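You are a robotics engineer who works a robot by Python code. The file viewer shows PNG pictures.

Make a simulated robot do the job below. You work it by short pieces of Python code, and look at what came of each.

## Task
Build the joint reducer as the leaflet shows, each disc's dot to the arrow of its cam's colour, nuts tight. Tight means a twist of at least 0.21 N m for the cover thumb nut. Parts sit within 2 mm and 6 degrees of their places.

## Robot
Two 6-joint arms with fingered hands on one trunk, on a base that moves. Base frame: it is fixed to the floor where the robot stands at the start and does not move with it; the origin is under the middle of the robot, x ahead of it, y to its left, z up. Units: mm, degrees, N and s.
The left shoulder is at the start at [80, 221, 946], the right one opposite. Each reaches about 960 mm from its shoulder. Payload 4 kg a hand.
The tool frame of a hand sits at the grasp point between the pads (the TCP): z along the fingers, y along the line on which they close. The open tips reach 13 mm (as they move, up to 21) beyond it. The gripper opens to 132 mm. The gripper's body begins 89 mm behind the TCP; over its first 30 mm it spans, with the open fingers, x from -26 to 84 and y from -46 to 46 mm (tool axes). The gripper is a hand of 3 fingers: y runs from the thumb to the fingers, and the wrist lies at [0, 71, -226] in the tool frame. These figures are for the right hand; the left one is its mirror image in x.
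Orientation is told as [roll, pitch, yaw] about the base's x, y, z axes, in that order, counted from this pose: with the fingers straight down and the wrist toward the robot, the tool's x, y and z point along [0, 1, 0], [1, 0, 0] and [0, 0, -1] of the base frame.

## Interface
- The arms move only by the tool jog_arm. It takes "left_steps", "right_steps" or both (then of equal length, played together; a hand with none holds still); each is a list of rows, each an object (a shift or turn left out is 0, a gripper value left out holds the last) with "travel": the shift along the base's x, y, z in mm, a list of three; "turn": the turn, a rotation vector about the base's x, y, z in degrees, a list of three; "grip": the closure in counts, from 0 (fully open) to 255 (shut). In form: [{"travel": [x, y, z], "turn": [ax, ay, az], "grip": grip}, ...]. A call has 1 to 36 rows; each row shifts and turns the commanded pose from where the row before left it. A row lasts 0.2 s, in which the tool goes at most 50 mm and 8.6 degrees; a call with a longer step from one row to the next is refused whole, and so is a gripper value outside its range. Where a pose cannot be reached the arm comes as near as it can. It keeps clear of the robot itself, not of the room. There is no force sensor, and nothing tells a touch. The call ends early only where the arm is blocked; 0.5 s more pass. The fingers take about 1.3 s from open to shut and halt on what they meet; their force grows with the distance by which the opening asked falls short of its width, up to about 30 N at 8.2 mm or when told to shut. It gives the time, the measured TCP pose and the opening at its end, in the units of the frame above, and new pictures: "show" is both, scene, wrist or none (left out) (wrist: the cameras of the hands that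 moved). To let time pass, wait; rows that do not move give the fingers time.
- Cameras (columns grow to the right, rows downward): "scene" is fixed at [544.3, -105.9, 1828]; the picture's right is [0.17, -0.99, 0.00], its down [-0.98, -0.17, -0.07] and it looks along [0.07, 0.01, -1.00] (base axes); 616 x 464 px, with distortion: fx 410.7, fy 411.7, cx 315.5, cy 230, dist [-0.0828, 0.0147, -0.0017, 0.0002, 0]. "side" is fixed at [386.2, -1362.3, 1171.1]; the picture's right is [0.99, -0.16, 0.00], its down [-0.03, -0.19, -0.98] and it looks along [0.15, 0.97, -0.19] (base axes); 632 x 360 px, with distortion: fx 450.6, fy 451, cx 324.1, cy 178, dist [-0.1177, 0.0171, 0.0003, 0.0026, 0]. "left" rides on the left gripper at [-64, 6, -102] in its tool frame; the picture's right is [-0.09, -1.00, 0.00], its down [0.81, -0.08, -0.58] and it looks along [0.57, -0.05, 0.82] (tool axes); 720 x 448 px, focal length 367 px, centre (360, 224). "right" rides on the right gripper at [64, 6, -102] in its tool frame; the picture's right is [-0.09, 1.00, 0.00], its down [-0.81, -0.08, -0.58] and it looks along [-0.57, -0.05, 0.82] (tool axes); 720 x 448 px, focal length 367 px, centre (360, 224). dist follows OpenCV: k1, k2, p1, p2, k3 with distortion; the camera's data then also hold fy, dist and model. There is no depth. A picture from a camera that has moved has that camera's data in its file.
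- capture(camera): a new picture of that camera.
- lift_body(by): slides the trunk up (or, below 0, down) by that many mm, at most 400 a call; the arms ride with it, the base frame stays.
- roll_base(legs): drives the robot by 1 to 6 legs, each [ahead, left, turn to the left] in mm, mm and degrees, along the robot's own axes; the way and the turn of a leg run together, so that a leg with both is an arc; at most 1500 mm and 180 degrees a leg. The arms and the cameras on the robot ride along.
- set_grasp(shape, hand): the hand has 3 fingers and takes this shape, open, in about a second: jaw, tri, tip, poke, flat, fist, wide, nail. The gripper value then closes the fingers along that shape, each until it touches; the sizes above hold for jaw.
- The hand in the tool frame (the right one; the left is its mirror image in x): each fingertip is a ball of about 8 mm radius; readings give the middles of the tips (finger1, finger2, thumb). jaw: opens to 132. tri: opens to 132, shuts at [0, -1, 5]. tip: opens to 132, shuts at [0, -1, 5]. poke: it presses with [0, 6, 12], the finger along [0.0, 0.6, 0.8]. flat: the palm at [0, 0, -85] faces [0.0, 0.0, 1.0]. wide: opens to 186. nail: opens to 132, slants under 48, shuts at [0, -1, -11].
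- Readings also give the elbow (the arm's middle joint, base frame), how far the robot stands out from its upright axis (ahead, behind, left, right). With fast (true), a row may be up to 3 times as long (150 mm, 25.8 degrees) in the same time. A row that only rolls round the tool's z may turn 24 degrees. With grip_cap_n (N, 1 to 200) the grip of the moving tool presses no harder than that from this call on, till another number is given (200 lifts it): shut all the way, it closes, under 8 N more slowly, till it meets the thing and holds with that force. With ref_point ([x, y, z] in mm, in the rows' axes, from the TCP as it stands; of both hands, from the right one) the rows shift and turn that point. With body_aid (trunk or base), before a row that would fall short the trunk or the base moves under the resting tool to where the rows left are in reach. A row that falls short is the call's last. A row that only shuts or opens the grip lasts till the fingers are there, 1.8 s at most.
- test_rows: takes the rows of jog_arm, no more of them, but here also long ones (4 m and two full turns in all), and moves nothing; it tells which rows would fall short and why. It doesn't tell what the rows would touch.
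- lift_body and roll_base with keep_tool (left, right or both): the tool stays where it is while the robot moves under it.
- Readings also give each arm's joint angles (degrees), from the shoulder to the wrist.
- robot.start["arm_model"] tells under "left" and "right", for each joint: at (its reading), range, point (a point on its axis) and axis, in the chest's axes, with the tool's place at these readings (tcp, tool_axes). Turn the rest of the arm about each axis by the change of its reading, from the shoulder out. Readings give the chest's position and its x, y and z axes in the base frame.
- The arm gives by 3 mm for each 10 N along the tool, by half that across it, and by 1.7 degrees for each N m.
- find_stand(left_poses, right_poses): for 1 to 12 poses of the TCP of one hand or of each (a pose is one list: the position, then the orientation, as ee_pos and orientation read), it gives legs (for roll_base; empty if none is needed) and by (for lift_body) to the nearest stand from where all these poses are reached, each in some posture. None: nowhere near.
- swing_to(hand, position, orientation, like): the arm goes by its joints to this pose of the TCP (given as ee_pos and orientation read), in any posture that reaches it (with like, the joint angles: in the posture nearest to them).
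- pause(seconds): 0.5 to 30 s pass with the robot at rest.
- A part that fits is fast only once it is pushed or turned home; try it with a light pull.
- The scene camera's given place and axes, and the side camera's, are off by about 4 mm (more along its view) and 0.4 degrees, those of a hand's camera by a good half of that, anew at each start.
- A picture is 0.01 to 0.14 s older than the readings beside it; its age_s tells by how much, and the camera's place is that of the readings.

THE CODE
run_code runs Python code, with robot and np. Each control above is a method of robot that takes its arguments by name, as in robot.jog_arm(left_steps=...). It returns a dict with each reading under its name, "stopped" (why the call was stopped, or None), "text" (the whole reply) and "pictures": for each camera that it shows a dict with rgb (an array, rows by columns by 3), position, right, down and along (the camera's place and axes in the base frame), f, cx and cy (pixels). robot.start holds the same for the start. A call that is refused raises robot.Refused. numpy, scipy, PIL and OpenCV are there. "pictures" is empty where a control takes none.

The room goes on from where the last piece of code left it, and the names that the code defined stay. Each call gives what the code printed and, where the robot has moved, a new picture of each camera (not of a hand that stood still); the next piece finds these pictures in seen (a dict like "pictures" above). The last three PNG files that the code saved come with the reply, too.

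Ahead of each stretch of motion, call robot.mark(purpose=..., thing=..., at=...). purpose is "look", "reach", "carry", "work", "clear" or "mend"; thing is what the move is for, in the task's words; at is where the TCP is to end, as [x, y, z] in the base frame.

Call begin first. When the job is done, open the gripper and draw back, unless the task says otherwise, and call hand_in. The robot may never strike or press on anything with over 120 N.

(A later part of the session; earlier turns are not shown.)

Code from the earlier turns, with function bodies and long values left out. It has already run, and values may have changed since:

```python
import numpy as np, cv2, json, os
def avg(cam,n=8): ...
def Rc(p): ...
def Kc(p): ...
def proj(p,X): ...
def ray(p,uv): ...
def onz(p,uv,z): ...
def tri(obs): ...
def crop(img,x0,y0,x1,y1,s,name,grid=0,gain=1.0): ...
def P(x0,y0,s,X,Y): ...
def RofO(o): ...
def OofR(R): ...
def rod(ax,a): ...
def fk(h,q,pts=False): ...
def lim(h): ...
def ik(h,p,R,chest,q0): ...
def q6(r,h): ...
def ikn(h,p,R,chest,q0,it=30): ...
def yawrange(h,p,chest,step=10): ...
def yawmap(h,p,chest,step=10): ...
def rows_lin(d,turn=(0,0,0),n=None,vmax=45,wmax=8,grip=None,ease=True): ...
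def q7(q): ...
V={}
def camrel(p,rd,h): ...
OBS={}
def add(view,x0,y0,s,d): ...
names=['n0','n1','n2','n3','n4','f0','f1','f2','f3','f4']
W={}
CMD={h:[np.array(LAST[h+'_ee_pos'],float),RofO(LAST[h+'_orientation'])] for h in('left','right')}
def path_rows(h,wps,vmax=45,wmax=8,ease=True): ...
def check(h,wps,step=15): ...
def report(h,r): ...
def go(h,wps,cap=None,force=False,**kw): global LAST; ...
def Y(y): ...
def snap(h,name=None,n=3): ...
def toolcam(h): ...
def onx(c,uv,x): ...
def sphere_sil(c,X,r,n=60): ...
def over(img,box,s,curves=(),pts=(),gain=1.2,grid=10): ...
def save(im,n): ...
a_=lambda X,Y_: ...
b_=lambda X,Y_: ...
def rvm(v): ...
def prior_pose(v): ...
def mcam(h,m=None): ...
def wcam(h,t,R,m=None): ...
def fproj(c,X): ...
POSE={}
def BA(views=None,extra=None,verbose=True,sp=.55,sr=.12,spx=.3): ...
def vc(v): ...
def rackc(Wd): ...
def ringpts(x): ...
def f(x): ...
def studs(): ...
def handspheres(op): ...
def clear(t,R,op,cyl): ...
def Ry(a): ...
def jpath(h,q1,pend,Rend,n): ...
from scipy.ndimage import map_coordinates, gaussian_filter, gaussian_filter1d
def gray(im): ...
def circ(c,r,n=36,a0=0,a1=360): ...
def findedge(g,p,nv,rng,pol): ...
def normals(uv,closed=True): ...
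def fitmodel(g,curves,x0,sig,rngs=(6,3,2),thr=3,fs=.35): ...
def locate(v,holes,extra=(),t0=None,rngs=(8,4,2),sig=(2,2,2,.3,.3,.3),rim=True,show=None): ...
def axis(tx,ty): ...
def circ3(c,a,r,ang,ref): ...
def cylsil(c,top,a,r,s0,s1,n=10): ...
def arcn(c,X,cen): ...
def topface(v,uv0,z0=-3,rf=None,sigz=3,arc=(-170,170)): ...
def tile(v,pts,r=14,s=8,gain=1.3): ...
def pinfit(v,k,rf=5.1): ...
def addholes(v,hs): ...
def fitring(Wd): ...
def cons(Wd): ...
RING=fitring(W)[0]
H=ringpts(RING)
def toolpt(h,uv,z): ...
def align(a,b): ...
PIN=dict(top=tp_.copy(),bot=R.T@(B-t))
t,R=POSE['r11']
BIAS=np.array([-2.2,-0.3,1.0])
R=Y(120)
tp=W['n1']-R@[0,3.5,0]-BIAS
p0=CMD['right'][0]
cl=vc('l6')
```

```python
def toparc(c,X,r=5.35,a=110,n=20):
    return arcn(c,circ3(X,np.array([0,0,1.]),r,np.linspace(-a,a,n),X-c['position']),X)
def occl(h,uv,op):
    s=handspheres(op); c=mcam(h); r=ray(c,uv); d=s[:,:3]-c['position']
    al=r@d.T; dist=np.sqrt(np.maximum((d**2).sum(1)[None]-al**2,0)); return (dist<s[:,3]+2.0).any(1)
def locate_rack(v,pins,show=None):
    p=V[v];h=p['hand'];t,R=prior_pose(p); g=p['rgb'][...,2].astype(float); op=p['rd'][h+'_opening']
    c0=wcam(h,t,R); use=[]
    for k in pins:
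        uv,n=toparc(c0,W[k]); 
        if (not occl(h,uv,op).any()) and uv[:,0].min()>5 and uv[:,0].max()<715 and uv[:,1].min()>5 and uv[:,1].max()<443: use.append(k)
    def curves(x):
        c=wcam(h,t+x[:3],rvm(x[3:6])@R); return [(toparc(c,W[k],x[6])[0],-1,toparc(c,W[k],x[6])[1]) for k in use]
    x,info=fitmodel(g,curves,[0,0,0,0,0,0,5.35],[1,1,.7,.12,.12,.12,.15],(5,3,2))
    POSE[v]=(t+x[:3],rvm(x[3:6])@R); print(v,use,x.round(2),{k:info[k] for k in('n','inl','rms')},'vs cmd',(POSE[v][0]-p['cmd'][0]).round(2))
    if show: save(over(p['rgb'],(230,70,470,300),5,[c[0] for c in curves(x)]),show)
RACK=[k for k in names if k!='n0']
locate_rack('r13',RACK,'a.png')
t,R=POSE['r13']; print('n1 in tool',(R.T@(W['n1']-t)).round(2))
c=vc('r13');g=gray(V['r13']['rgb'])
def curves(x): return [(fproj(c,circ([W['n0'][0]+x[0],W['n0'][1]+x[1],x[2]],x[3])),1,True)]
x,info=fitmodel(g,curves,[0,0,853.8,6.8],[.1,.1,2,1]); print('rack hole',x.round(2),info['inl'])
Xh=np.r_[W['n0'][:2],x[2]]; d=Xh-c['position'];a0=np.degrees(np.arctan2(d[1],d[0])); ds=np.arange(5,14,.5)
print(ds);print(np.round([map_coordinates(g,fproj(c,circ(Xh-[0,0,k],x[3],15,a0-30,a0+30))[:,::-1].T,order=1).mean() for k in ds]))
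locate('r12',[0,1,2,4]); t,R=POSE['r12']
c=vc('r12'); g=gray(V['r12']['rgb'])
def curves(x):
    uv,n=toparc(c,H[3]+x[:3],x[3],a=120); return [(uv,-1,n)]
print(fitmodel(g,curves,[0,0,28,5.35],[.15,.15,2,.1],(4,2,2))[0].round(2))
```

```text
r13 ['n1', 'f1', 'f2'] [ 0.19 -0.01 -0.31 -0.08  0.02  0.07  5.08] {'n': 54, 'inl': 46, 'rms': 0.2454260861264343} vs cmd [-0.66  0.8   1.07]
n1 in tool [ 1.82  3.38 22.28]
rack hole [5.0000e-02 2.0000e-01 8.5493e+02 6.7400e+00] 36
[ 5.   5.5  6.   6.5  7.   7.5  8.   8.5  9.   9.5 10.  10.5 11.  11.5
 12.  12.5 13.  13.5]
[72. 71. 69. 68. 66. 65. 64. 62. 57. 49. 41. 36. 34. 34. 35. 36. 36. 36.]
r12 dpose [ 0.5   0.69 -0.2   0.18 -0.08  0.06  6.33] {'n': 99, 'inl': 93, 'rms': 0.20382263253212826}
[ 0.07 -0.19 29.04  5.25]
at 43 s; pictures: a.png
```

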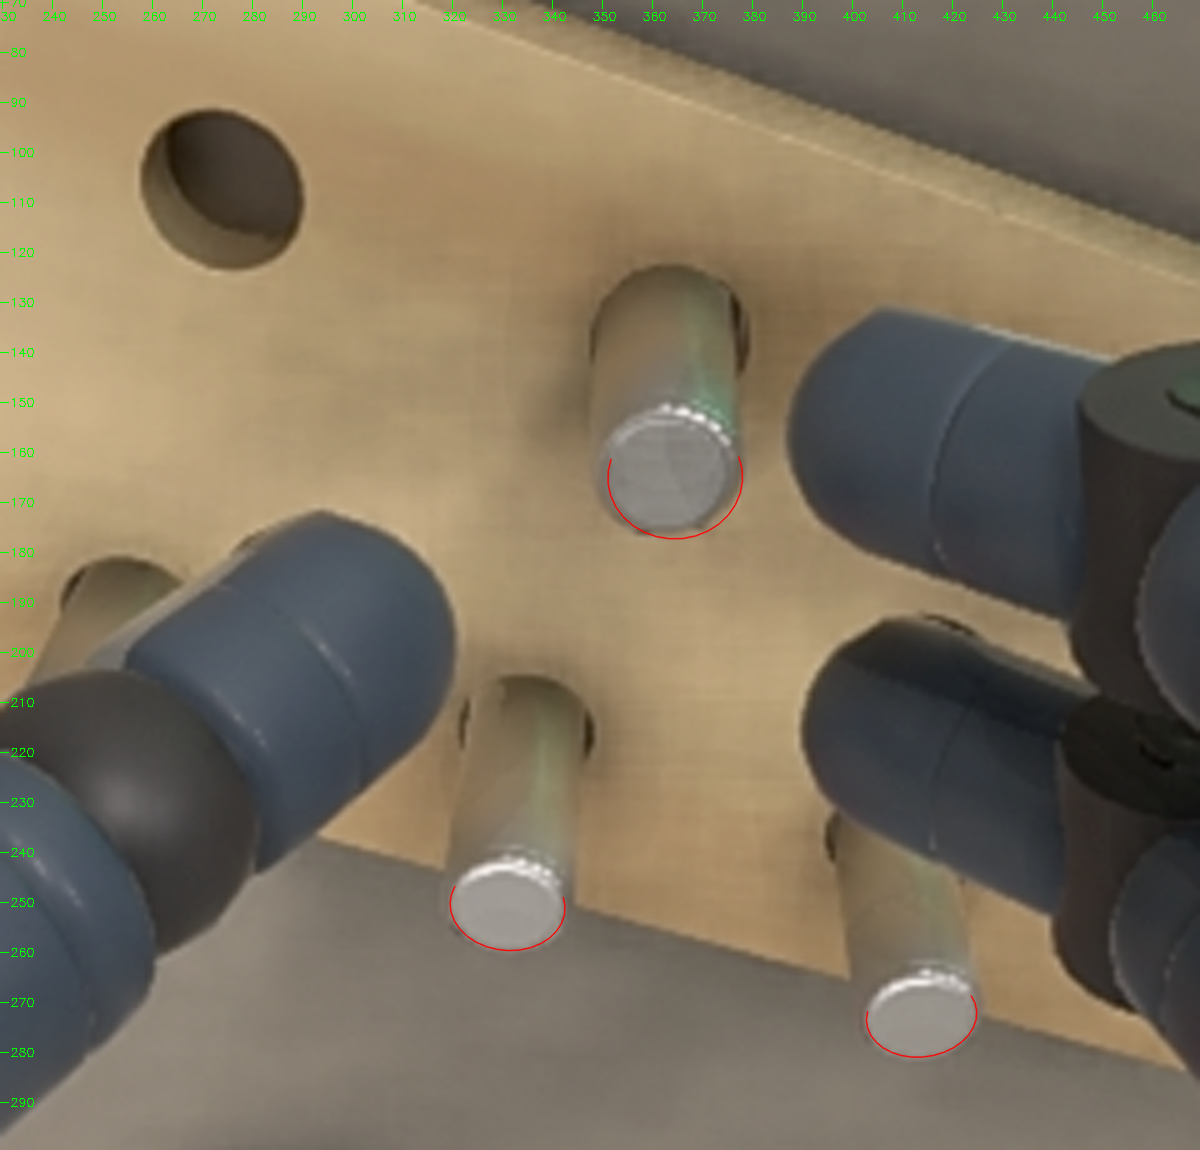

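```python
t,R=POSE['r13']; X=np.array([2.4,2.8,22.28]); d=R@(X-np.array([0,3.0,-2.0])); print(d)
p0=CMD['right'][0]
r=go('right',[(p0+[d[0],d[1],-9],None,None),(p0+d,None,None,9)])
snap('right','r14')
r=go('right',[(CMD['right'][0],None,255)],cap=4)
snap('right','r15')
save(np.hstack([over(V[v]['rgb'],(300,110,440,250),5) for v in('r14','r15')]),'a.png')
```

```text
[ -2.01688241  -1.46325332 -24.27157752]
right t 44.6 stopped None pos [603.3, -384.6, 878.8] ori [0.1, 0.1, 119.8] d [-1.1  0.1  0.1] [-0.14  0.04 -0.2 ] open 22.3 tips [[12.1, 19.7, 4.8], [-11.5, 18.8, 5.6], [0.4, -20.0, 4.4]]
right t 46.1 stopped None pos [603.2, -384.4, 878.7] ori [0.1, 0.1, 119.8] d [-1.2  0.3 -0. ] [-0.14  0.04 -0.2 ] open 2.3 tips [[11.8, 8.5, 4.4], [-11.3, 9.4, 5.0], [0.4, -9.2, 4.6]]
at 46 s; pictures: scene, right, side, a.png
```

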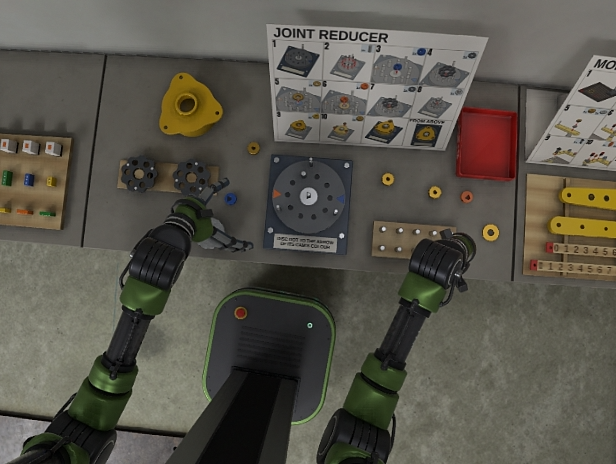

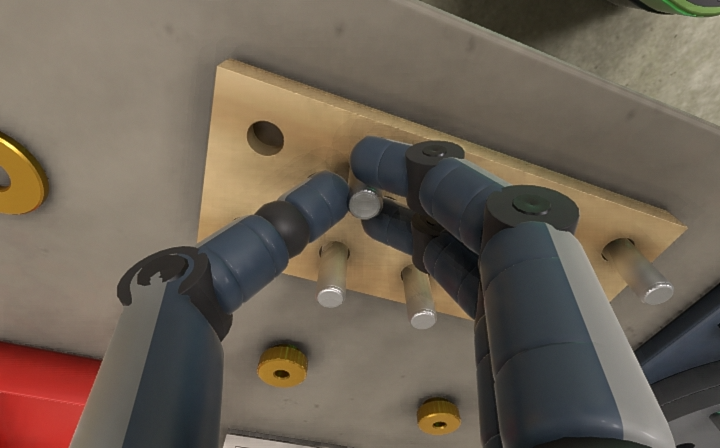

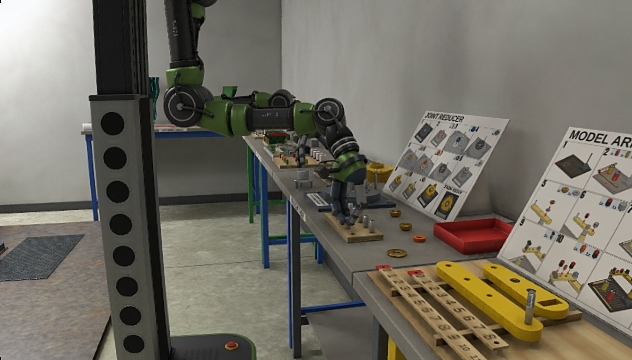

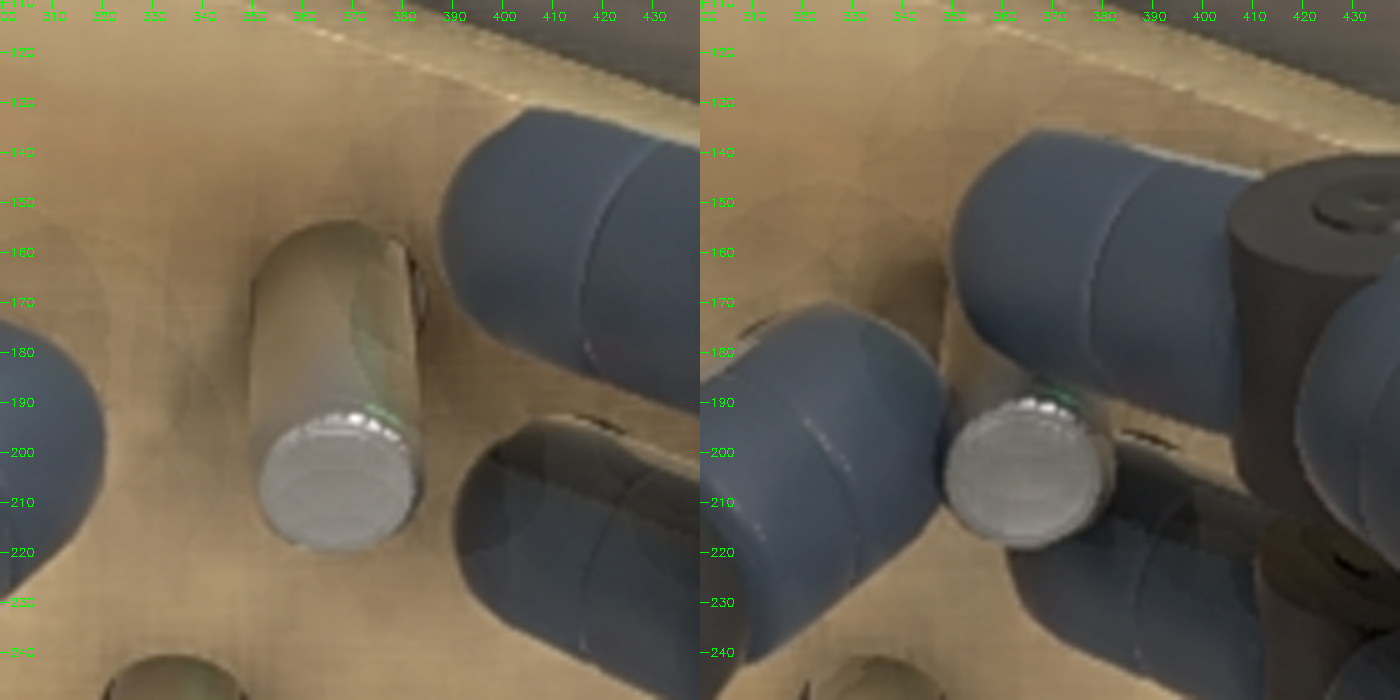

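```python
locate_rack('r14',[k for k in RACK if k!='n1']); t,R=POSE['r14']; ZTOP=(R.T@(W['n1']-t))[2]; print('ztop',ZTOP)
BIAS=np.array([-1.3,-0.2,0.6])
def carry_pin(hole,yaw,via,n,hov=7):
    R=Y(yaw); tp=H[hole]-R@[0.3,3.2,0]-BIAS; p0=CMD['right'][0]; y0=OofR(CMD['right'][1])[2]
    y0=y0+360*round((yaw-y0)/360)
    robot.mark(purpose='carry',thing=f'ring pin {n}',at=[float(tp[0]),float(tp[1]),899])
    pts=[p0+[0,0,17],p0+[0,0,45]]+[np.array(v,float) for v in via]+[np.array([tp[0],tp[1],957])]
    Ls=np.r_[0,np.cumsum([np.linalg.norm(b-a) for a,b in zip(pts[1:-1],pts[2:])])]
    wps=[(pts[0],None,None,9),(pts[1],None,None,30)]+[(p,Y(y0+(yaw-y0)*(l/Ls[-1])**1.5),None,40) for p,l in zip(pts[2:],Ls[1:])]
    wps+=[(np.array([tp[0],tp[1],RING[2]+38+ZTOP+hov-BIAS[2]]),R,None,18)]
    return go('right',wps)
r=carry_pin(2,172,[[665,-270,950],[715,-150,957]],2)
snap('right','r16'); snap('left','l7',6); POSE['l7']=POSE['l4']
save(np.hstack([over(V['l7']['rgb'],(360,215,420,285),12,gain=1.5),over(V['r16']['rgb'],(310,110,430,250),6,gain=1.6)]),'a.png')
```

```text
r14 ['f1', 'f2'] [ 0.06 -0.7   0.09 -0.05 -0.    0.03  5.06] {'n': 40, 'inl': 40, 'rms': 0.20642661615286145} vs cmd [-1.22 -0.21  0.41]
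ztop -2.6639163486177693
right t 49.9 stopped None pos [732.7, -83.9, 916.0] ori [0.2, 0.2, 172.0] d [-2.8 -1.5  1. ] [-0.23 -0.17 -0.  ] open 0.0 tips [[12.0, 7.0, 4.4], [-12.2, 9.1, 5.1], [0.4, -9.2, 4.6]]
at 50 s; pictures: scene, right, side, a.png
```

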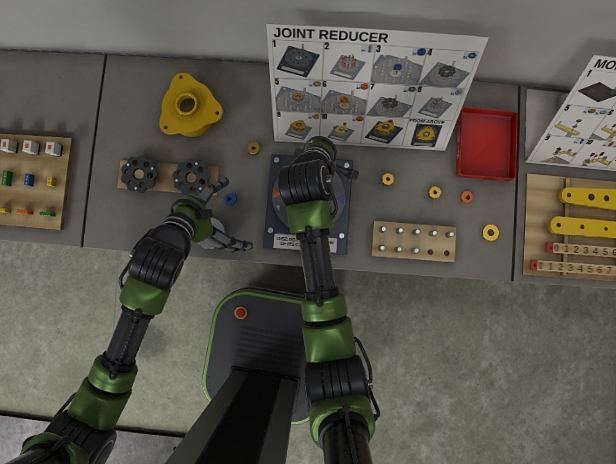

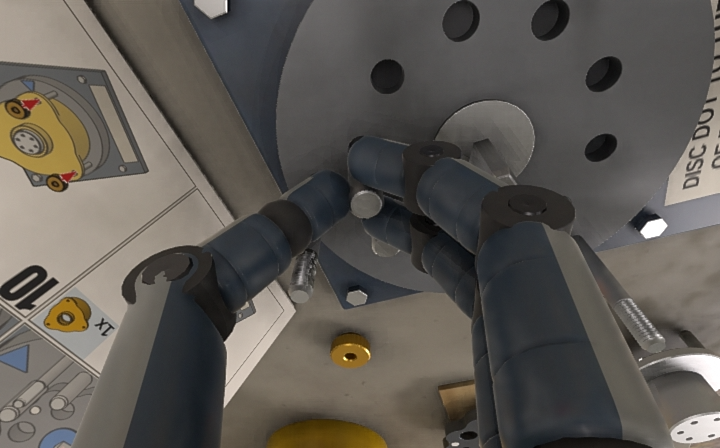

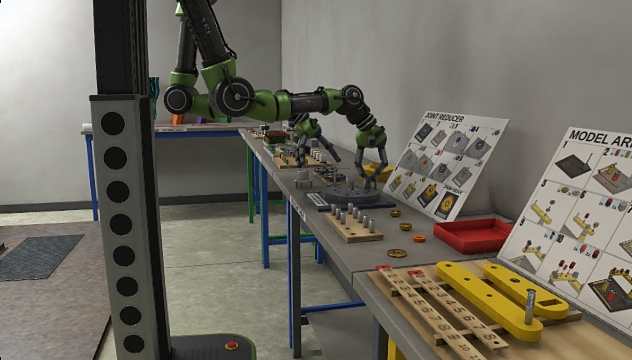

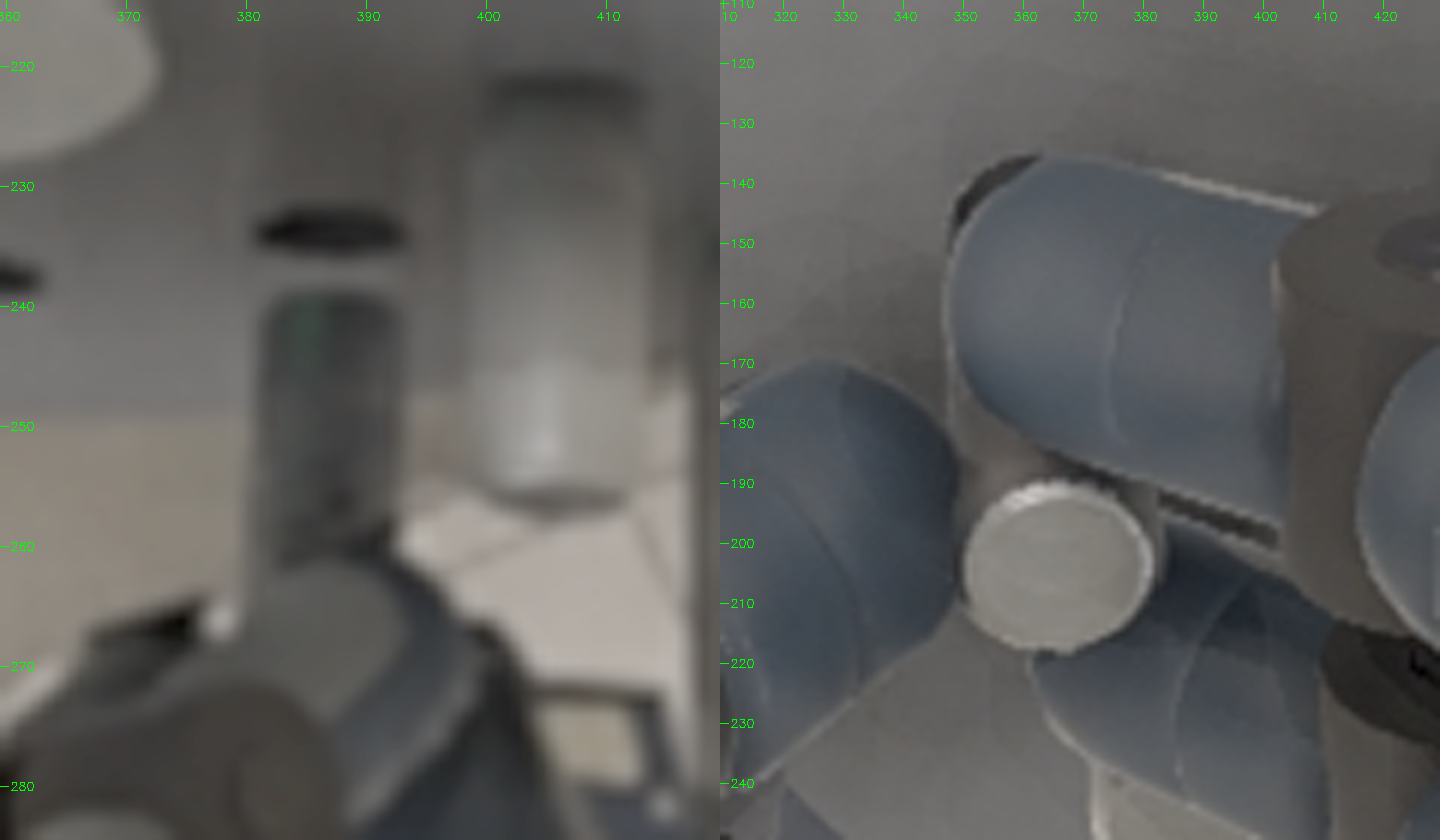

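```python
locate('r16',[0,1,7,8,9]); addholes('r16',[0,1,7,8,9])
locate('r7',[0,1,2,4]); addholes('r7',[0,1,2,4])
locate_rack('r13',[k for k in RACK if k!='n1'])
for k in('f1','f2'): OBS[k]['r13']=tuple(fproj(vc('r13'),W[k])[0])
BA(extra=cons); RING=fitring(W)[0]; H=ringpts(RING); print(RING.round(2),W['n0'].round(2))
locate('l7',[4,5,7,8,9],t0=POSE['l3'],sig=(.7,.7,.7,.1,.1,.1)); LP=POSE['l7']
locate('r16',[0,1,7,8,9])
def measure_pin(vr,vl,hole,ztop,show='a.png',L=38,useleft=True):
    t,R=POSE[vr]; c=vc(vr); g=gray(V[vr]['rgb']); m=mcam('right')
    X0=toolpt('right',(365.8,203.7),ztop)
    def cv0(x):
        X=np.r_[x[:2],ztop]; uv,n=arcn(m,circ3(X,np.array([0,0,1.]),x[2],np.linspace(0,360,40,endpoint=False),np.array([-1.,0,0])),X); return [(uv,-1,n)]
    x,i0=fitmodel(g,cv0,[X0[0],X0[1],5.2],[3,3,.15],(6,3,2),thr=2); topT=np.r_[x[:2],ztop]; top=t+R@topT
    cl=vc(vl); gl=gray(V[vl]['rgb'])
    def curves(x):
        a=axis(x[0],x[1]); Lx=L+x[3]; cu=[]
        if useleft:
            cu=[(uv,0,n,gl) for uv,n in cylsil(cl,top,a,x[2],L-16,L-3)]
            b=top+a*Lx; uv,n=arcn(cl,circ3(b,a,5.1,np.linspace(-45,45,7),cl['position']-b),b); cu.append((uv,1,n,gl))
        ss=cylsil(c,top,a,6,18,32,8); uv,n=min(ss,key=lambda s:s[0][:,0].mean()); cu.append((uv,0,n,g))
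        return cu
    xx,info=fitmodel(gl,curves,[0,0,5.8,0],[3,3,.15,.7],(3,2,1.5),thr=1.5)
    bot=top+axis(*xx[:2])*(L+xx[3])
    print('topT',topT.round(2),i0['inl'],'tilt',xx.round(2),info['inl'],'/',info['n'],round(info['rms'],2),'botT',(R.T@(bot-t)).round(2),'top-hole',(top-H[hole]).round(2),'bot-hole',(bot-H[hole]).round(2))
    cu=curves(xx); u=fproj(cl,H[hole])[0].astype(int)
    save(np.hstack([over(V[vl]['rgb'],(u[0]-25,u[1]-15,u[0]+25,u[1]+45),10,[q[0] for q in cu[:-1]]+[(fproj(cl,circ(H[hole],6.3)),1)],gain=1.5),over(V[vr]['rgb'],(320,120,420,240),5,[cu[-1][0],cv0(x)[0][0],(fproj(c,circ(H[hole],6.3)),1)],gain=1.6)]),show)
    return top,bot
top,bot=measure_pin('r16','l7',2,ZTOP)
```

```text
r16 dpose [ 0.69  0.93 -0.91  0.08 -0.12 -0.15  6.31] {'n': 130, 'inl': 130, 'rms': 0.1278249589411448}
r7 dpose [-0.03  0.25 -0.02  0.11 -0.11  0.06  6.34] {'n': 112, 'inl': 112, 'rms': 0.15319349731443666}
r13 ['f1', 'f2'] [-0.01 -0.13 -0.09 -0.07 -0.    0.06  5.13] {'n': 40, 'inl': 40, 'rms': 0.24352578748295314} vs cmd [-0.85  0.68  1.28]
right [-0.73  2.16 -0.97  0.16 -0.02  0.12] +- [0.55 0.39 1.28 0.09 0.08 0.08]
left [-0.35  1.1   1.86 -0.12 -0.05  0.15] +- [1.05 1.08 1.3  0.17 0.17 0.15]
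l3 rms 0.03 [-0.04 -0.07 -0.1   0.    0.   -0.04]  vs cmd [-1.4 -0.   1.4] [ 0.14  0.14 -0.25]
r0 rms 0.12 [ 0.    0.6   0.19  0.04 -0.06  0.02] 
r1 rms 0.14 [ 0.16 -0.41  0.35 -0.01 -0.02 -0.07] 
r13 rms 0.02 [-0.01 -0.08 -0.05 -0.01  0.    0.  ]  vs cmd [-0.8  0.7  1.3] [-0.15  0.06 -0.21]
r16 rms 0.04 [ 0.44  0.35 -0.52  0.01 -0.05 -0.08]  vs cmd [-2.6 -1.2  0.2] [-0.23 -0.16 -0.07]
r2 rms 0.13 [-0.27  0.34  0.04  0.04 -0.02  0.05] 
r3 rms 0.08 [ 0.21  0.02 -0.31 -0.02  0.04  0.03]  vs cmd [-2.3  0.4  2.2] [0.06 0.06 0.25]
r4 rms 0.15 [ 0.09 -0.63 -0.35  0.01  0.06 -0.03]  vs cmd [-2.8 -0.9  0.4] [0.06 0.12 0.21]
r6 rms 0.04 [-0.47 -0.15  0.56 -0.02  0.03  0.01]  vs cmd [-1.6 -1.   1.2] [-0.09  0.16 -0.04]
r7 rms 0.03 [-0.13  0.02  0.2  -0.01  0.01  0.03]  vs cmd [-2.1  0.1  1.8] [-0.35  0.15  0.08]
[682.25 -71.88 873.4   50.   -84.81] [ 606.34 -420.58  881.61]
l7 dpose [-0.28 -0.4  -0.06 -0.04 -0.   -0.03  5.81] {'n': 140, 'inl': 140, 'rms': 0.14444200486649916}
r16 dpose [ 0.4   0.29 -0.55  0.08 -0.08 -0.11  6.31] {'n': 130, 'inl': 130, 'rms': 0.1274410231943019}
topT [ 0.22  3.18 -2.66] 33 tilt [ 2.59  1.61  5.69 -0.03] 34 / 35 0.15 botT [-1.16  1.78 35.25] top-hole [-1.26 -0.42 44.47] bot-hole [0.45 0.64 6.56]
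at 50 s; pictures: a.png
```

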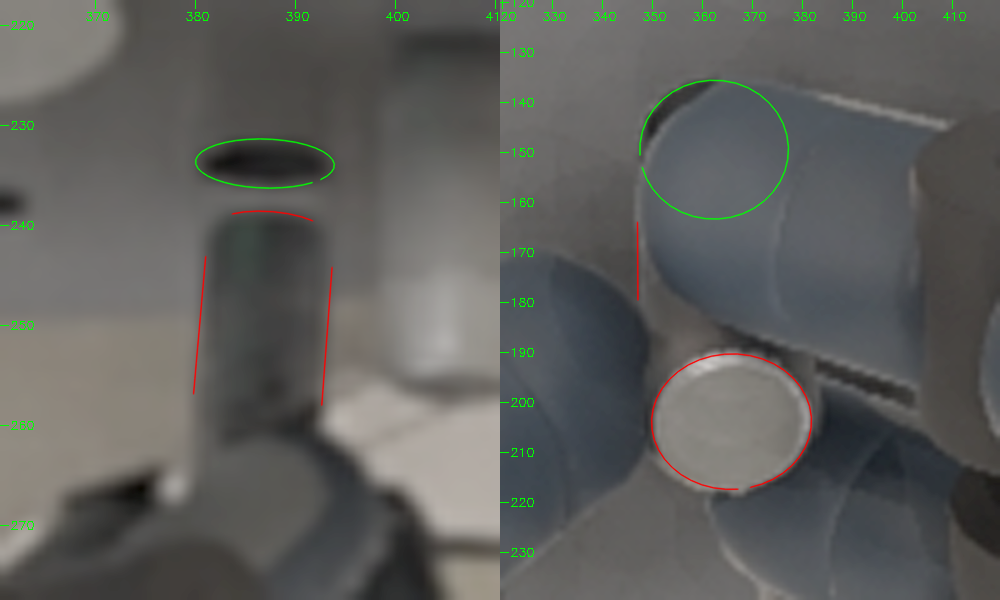

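```python
def insert_pin(hole,top,bot,name,holes):
    p0=CMD['right'][0]; eb=bot-H[hole]; et=top-H[hole]
    w=[(p0+[-eb[0],-eb[1],-(eb[2]-2.5)],None,None,5),(p0+[-eb[0],-eb[1],-(eb[2]+2.5)],None,None,2.6),(p0+[-et[0]*.8-eb[0]*.2,-et[1]*.8-eb[1]*.2,-(eb[2]+8.7)],None,None,3.2)]
    go('right',w,ease=False)
    snap('right',name); locate(name,holes)
    t,R=POSE[name]; m=mcam('right'); g=gray(V[name]['rgb']); X0=toolpt('right',(365.8,203.7),ZTOP)
    def cv0(x):
        X=np.r_[x[:2],ZTOP]; uv,n=arcn(m,circ3(X,np.array([0,0,1.]),x[2],np.linspace(0,360,40,endpoint=False),np.array([-1.,0,0])),X); return [(uv,-1,n)]
    x,i0=fitmodel(g,cv0,[X0[0],X0[1],5.2],[3,3,.15],(6,3,2),thr=2); topT=np.r_[x[:2],ZTOP]; e=t+R@topT-H[hole]
    print('topT now',topT.round(2),i0['inl'],'top-hole',e.round(2)); return topT,e
topT,e=insert_pin(2,top,bot,'r17',[0,1,7,8,9])
snap('left','l8',4)
save(np.hstack([over(V['l8']['rgb'],(360,215,420,285),10,gain=1.5),over(V['r17']['rgb'],(310,110,430,250),5,gain=1.6)]),'a.png')
```

```text
right t 51.8 stopped None pos [734.8, -82.7, 900.5] ori [0.2, 0.2, 172.0] d [-1.7 -0.5  0.7] [-0.23 -0.17 -0.  ] open 0.0 tips [[12.0, 7.0, 4.4], [-12.2, 9.1, 5.1], [0.8, -9.3, 4.9]]
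r17 dpose [-0.11  0.54 -0.18  0.08 -0.05 -0.06  6.32] {'n': 128, 'inl': 128, 'rms': 0.13370298297235145}
topT now [-0.29  3.08 -2.66] 37 top-hole [ 0.09  1.16 29.99]
at 52 s; pictures: scene, right, side, a.png
```

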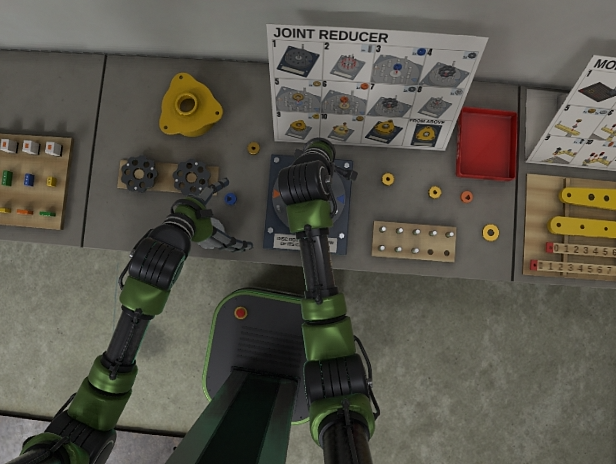

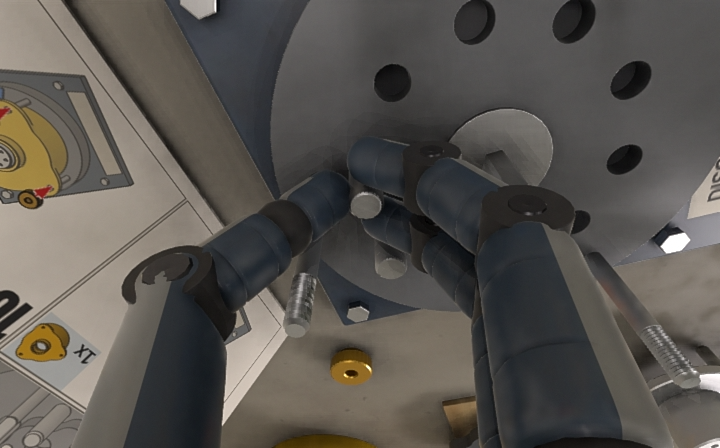

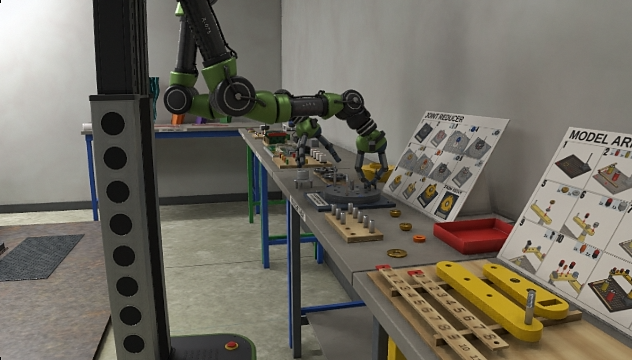

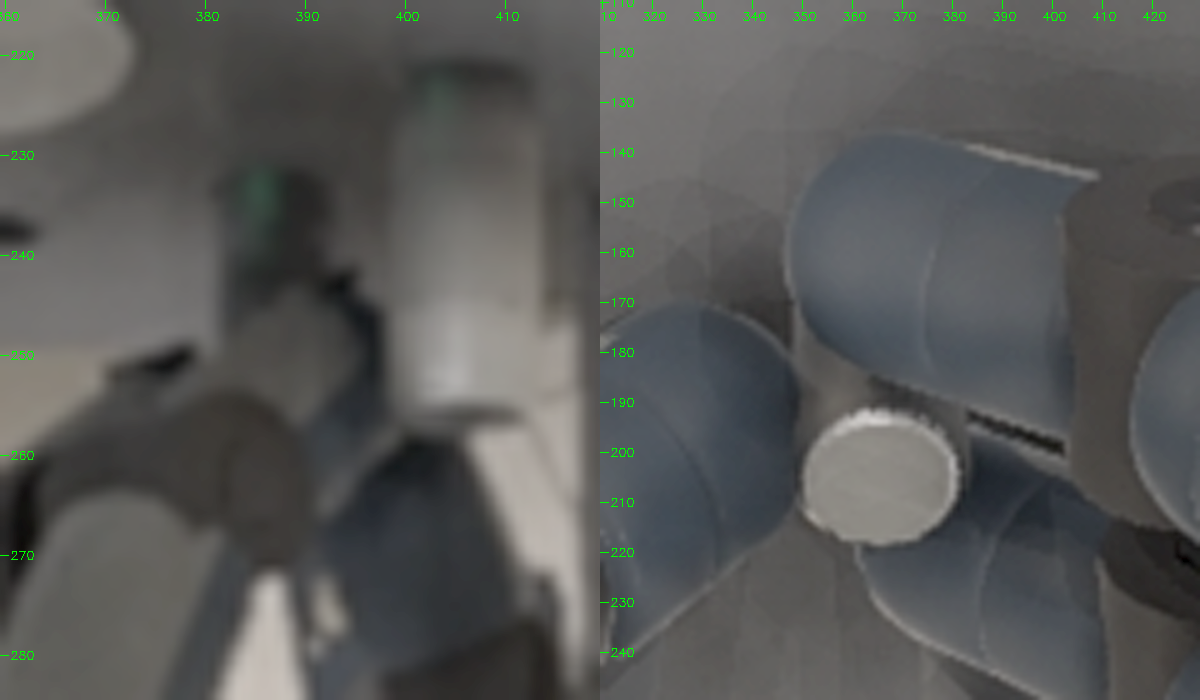

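```python
RACK=[k for k in RACK if k!='n1']
def leave_and_hover(k,yaw,via,n,gopen=226):
    R=Y(yaw); tp=W[k]-R@[0,3,0]-np.array([-1,0.3,0.8]); p0=CMD['right'][0]; y0=OofR(CMD['right'][1])[2]; y0=y0+360*round((yaw-y0)/360)
    robot.mark(purpose='clear',thing=f'ring pin {n-1}',at=[float(p0[0]),float(p0[1]),953])
    go('right',[(p0,None,gopen)])
    robot.mark(purpose='reach',thing=f'ring pin {n}',at=[float(tp[0]),float(tp[1]),879])
    pts=[np.r_[p0[:2],953]]+[np.array(v,float) for v in via]+[np.array([tp[0],tp[1],922])]
    Ls=np.r_[0,np.cumsum([np.linalg.norm(b-a) for a,b in zip(pts[:-1],pts[1:])])]
    wps=[(p0+[0,0,20],None,None,12),(pts[0],None,None,25)]+[(p,Y(y0+(yaw-y0)*l/Ls[-1]),218,42) for p,l in zip(pts[1:],Ls[1:])]+[(np.array([tp[0],tp[1],900]),R,218,22)]
    return go('right',wps)
r=leave_and_hover('n4',135,[[690,-150,953],[625,-225,948]],3)
snap('right','r18'); snap('left','l9',4)
locate_rack('r18',RACK,'a.png'); t,R=POSE['r18']; print((R.T@(W['n4']-t)).round(2))
save(over(V['l9']['rgb'],(260,170,440,280),7,[fproj(vc('l7'),circ(H[i]+[0,0,29],5.1)) for i in(2,3)],gain=1.5),'b.png')
```

```text
right t 52.6 stopped None pos [734.8, -82.5, 900.5] ori [0.1, 0.2, 172.0] d [-1.7 -0.3  0.7] [-0.13 -0.18 -0.  ] open 15.4 tips [[11.6, 14.5, 5.6], [-12.0, 16.7, 5.2], [-0.3, -17.2, 4.2]]
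right t 55.7 stopped None pos [591.5, -263.6, 900.1] ori [-0.2, 0.3, 134.7] d [-3.4  0.1  0.1] [-0.07 -0.35 -0.3 ] open 18.9 tips [[13.0, 17.1, 5.2], [-12.0, 18.0, 4.3], [-0.6, -17.9, 4.3]]
r18 ['n2', 'n3', 'n4', 'f2'] [-0.02  0.56 -0.48  0.04  0.14  0.11  4.86] {'n': 80, 'inl': 44, 'rms': 0.3117855609961871} vs cmd [-3.09  0.17 -0.21]
[-1.55  1.67 18.18]
at 56 s; pictures: scene, right, side, a.png, b.png
```

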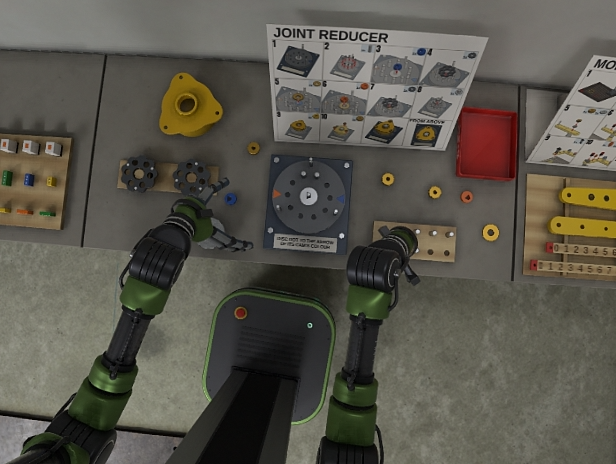

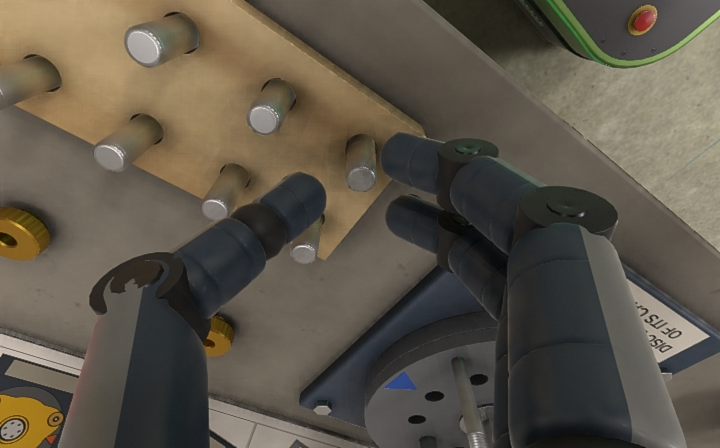

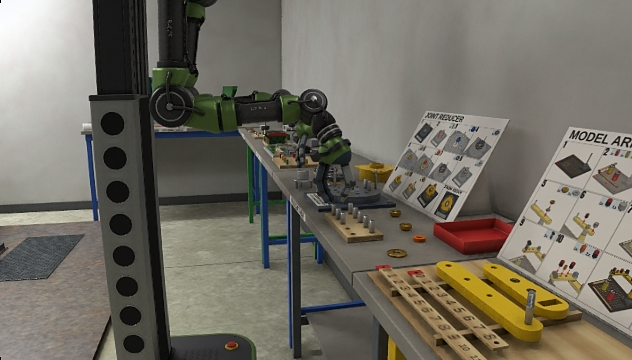

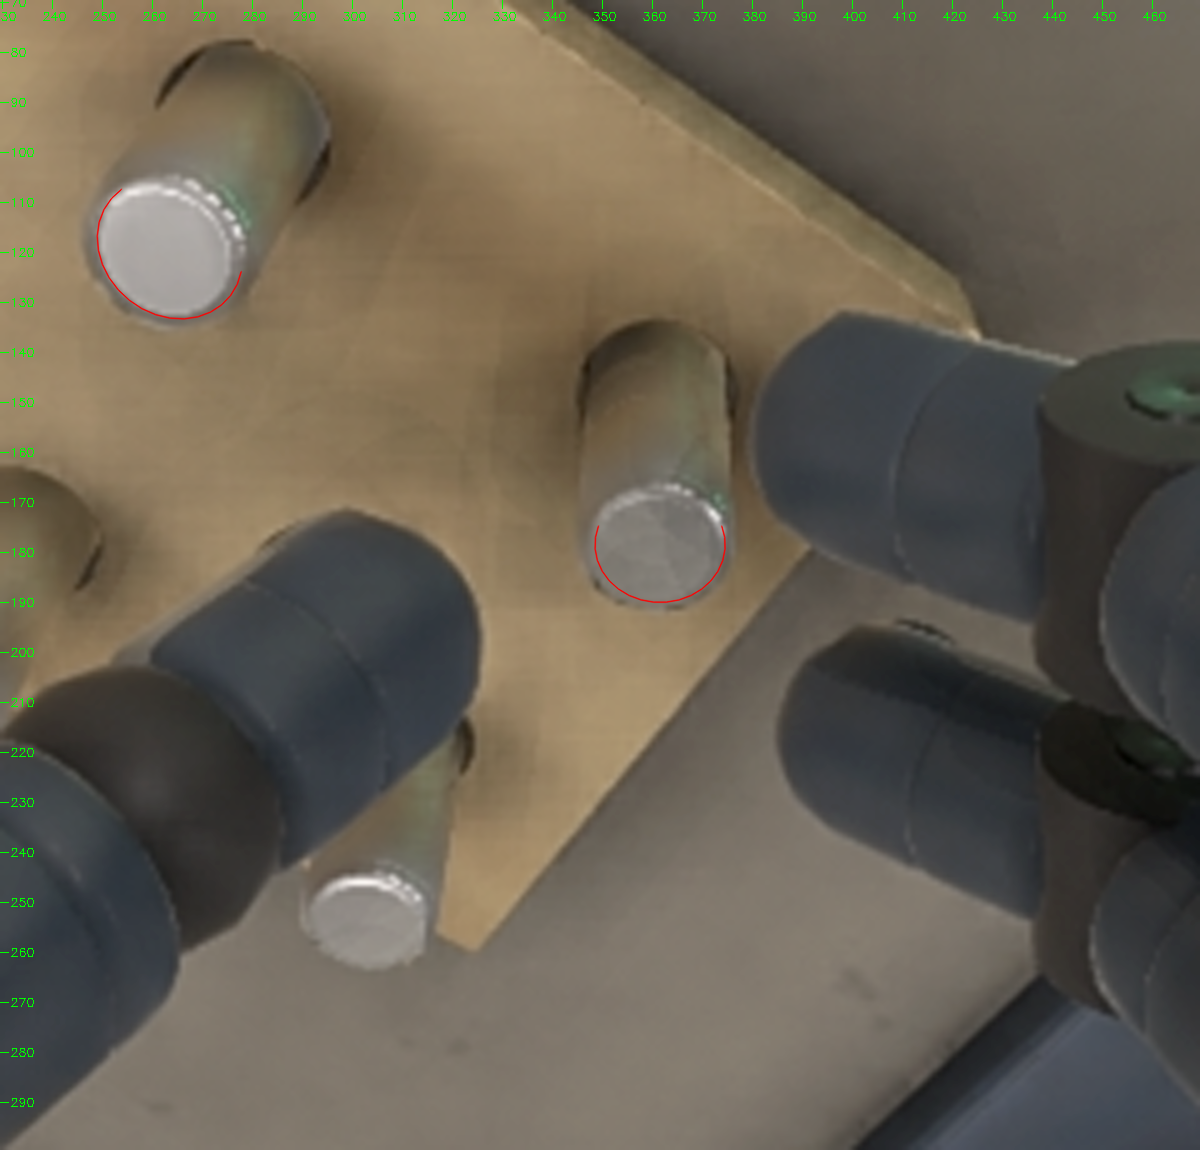

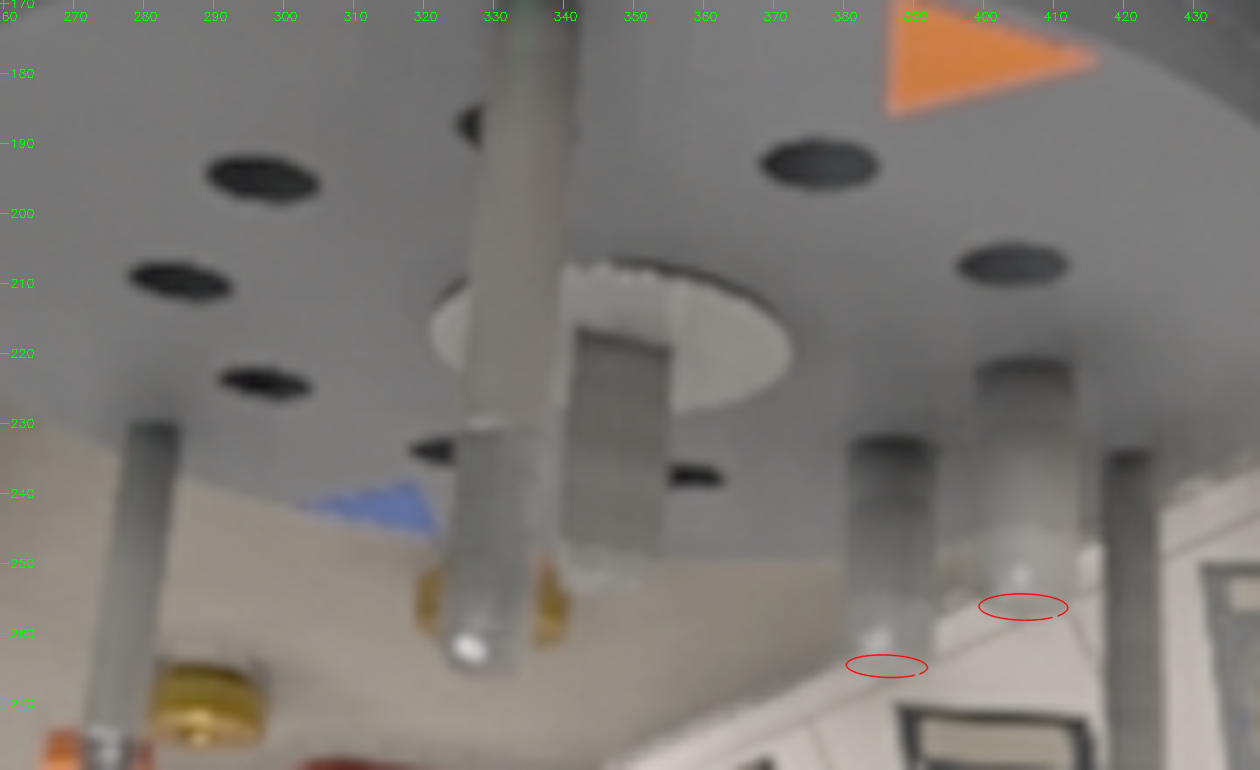

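```python
def pintop_tool(v,ztop,uv0=(365.8,203.7),rngs=(8,4,2),ch=None):
    m=mcam('right'); g=gray(V[v]['rgb']) if ch is None else V[v]['rgb'][...,ch].astype(float); X0=toolpt('right',uv0,ztop)
    def cv0(x):
        X=np.r_[x[:2],ztop]; uv,n=arcn(m,circ3(X,np.array([0,0,1.]),x[2],np.linspace(0,360,40,endpoint=False),np.array([-1.,0,0])),X); return [(uv,-1,n)]
    x,i0=fitmodel(g,cv0,[X0[0],X0[1],5.2],[3,3,.15],rngs,thr=2); return np.r_[x[:2],ztop],i0['inl'],cv0(x)[0][0]
def pick_pin(k,vh,n):
    global ZTOP,XB,RACK
    t,R=POSE[vh]; X=R.T@(W[k]-t); d=R@(X-np.array([0.2,3.0,-2.2])); p0=CMD['right'][0]
    go('right',[(p0+[d[0],d[1],-6],None,None),(p0+d,None,None,8)])
    v=f'p{n}a'; snap('right',v); RACK=[j for j in RACK if j!=k]
    locate_rack(v,RACK+[k]); t,R=POSE[v]; XB=R.T@(W[k]-t); ZTOP=XB[2]
    xb,inl,cu=pintop_tool(v,ZTOP,tuple(fproj(mcam('right'),XB)[0]),(4,2,2),2); print('before',XB.round(2),xb.round(2),inl); XB=xb
    if abs(XB[0])>2.5 or abs(XB[1]-3)>3 or not -6<ZTOP<0: raise RuntimeError('off centre')
    go('right',[(CMD['right'][0],None,255)],cap=4); snap('right',f'p{n}b')
    xa,inl,cu2=pintop_tool(f'p{n}b',ZTOP); print('after',xa.round(2),inl)
    save(np.hstack([over(V[v]['rgb'],(310,120,430,240),5,[cu]),over(V[f'p{n}b']['rgb'],(310,120,430,240),5,[cu2])]),'c.png')
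pick_pin('n4','r18',3)
BIAS=np.array([-2.3,-0.7,0.4])
r=carry_pin(1,177,[[650,-225,950],[700,-150,957]],3)
snap('right','r19'); snap('left','l10',6); POSE['l10']=LP
locate('r19',[0,7,8,9]); 
xa,inl,cu=pintop_tool('r19',ZTOP); print(xa.round(2),inl)
t,R=POSE['r19']; top=t+R@xa; cl=vc('l10')
save(np.hstack([over(V['l10']['rgb'],(330,220,390,290),10,[u for u,n in cylsil(cl,top,np.array([0,0,-1.]),6,10,38)],gain=1.5),over(V['r19']['rgb'],(310,110,430,250),5,[cu],gain=1.6)]),'a.png')
```

```text
right t 56.6 stopped None pos [594.6, -264.4, 881.3] ori [-0.1, 0.2, 134.8] d [-2.5 -0.9  1.7] [-0.07 -0.21 -0.2 ] open 18.9 tips [[13.0, 17.1, 5.2], [-12.0, 18.0, 4.3], [-0.6, -17.9, 4.3]]
p3a ['n2', 'n3', 'f2', 'f4'] [-0.67  0.81  0.34 -0.1   0.23  0.33  4.91] {'n': 80, 'inl': 47, 'rms': 0.2960462793456375} vs cmd [-3.48 -0.41  1.1 ]
before [-0.49  3.13 -0.89] [-0.12  3.06 -0.89] 35
right t 57.9 stopped None pos [594.9, -264.5, 881.1] ori [-0.2, 0.2, 134.8] d [-2.2 -1.   1.5] [-0.   -0.28 -0.2 ] open 0.5 tips [[12.8, 6.7, 5.4], [-11.8, 9.0, 4.6], [-0.2, -8.9, 4.4]]
after [-0.43  3.38 -0.89] 34
right t 61.0 stopped None pos [718.0, -109.0, 917.4] ori [0.1, 0.2, 176.9] d [-2.7 -0.3  0.3] [-0.11 -0.19 -0.1 ] open 0.2 tips [[12.8, 6.7, 5.4], [-11.5, 8.2, 5.3], [0.9, -7.5, 3.3]]
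r19 dpose [-0.08 -0.27 -0.09 -0.07  0.05 -0.    6.31] {'n': 89, 'inl': 82, 'rms': 0.1105582929405077}
[-0.27  3.8  -0.89] 35
at 61 s; pictures: scene, right, side, c.png, a.png
```

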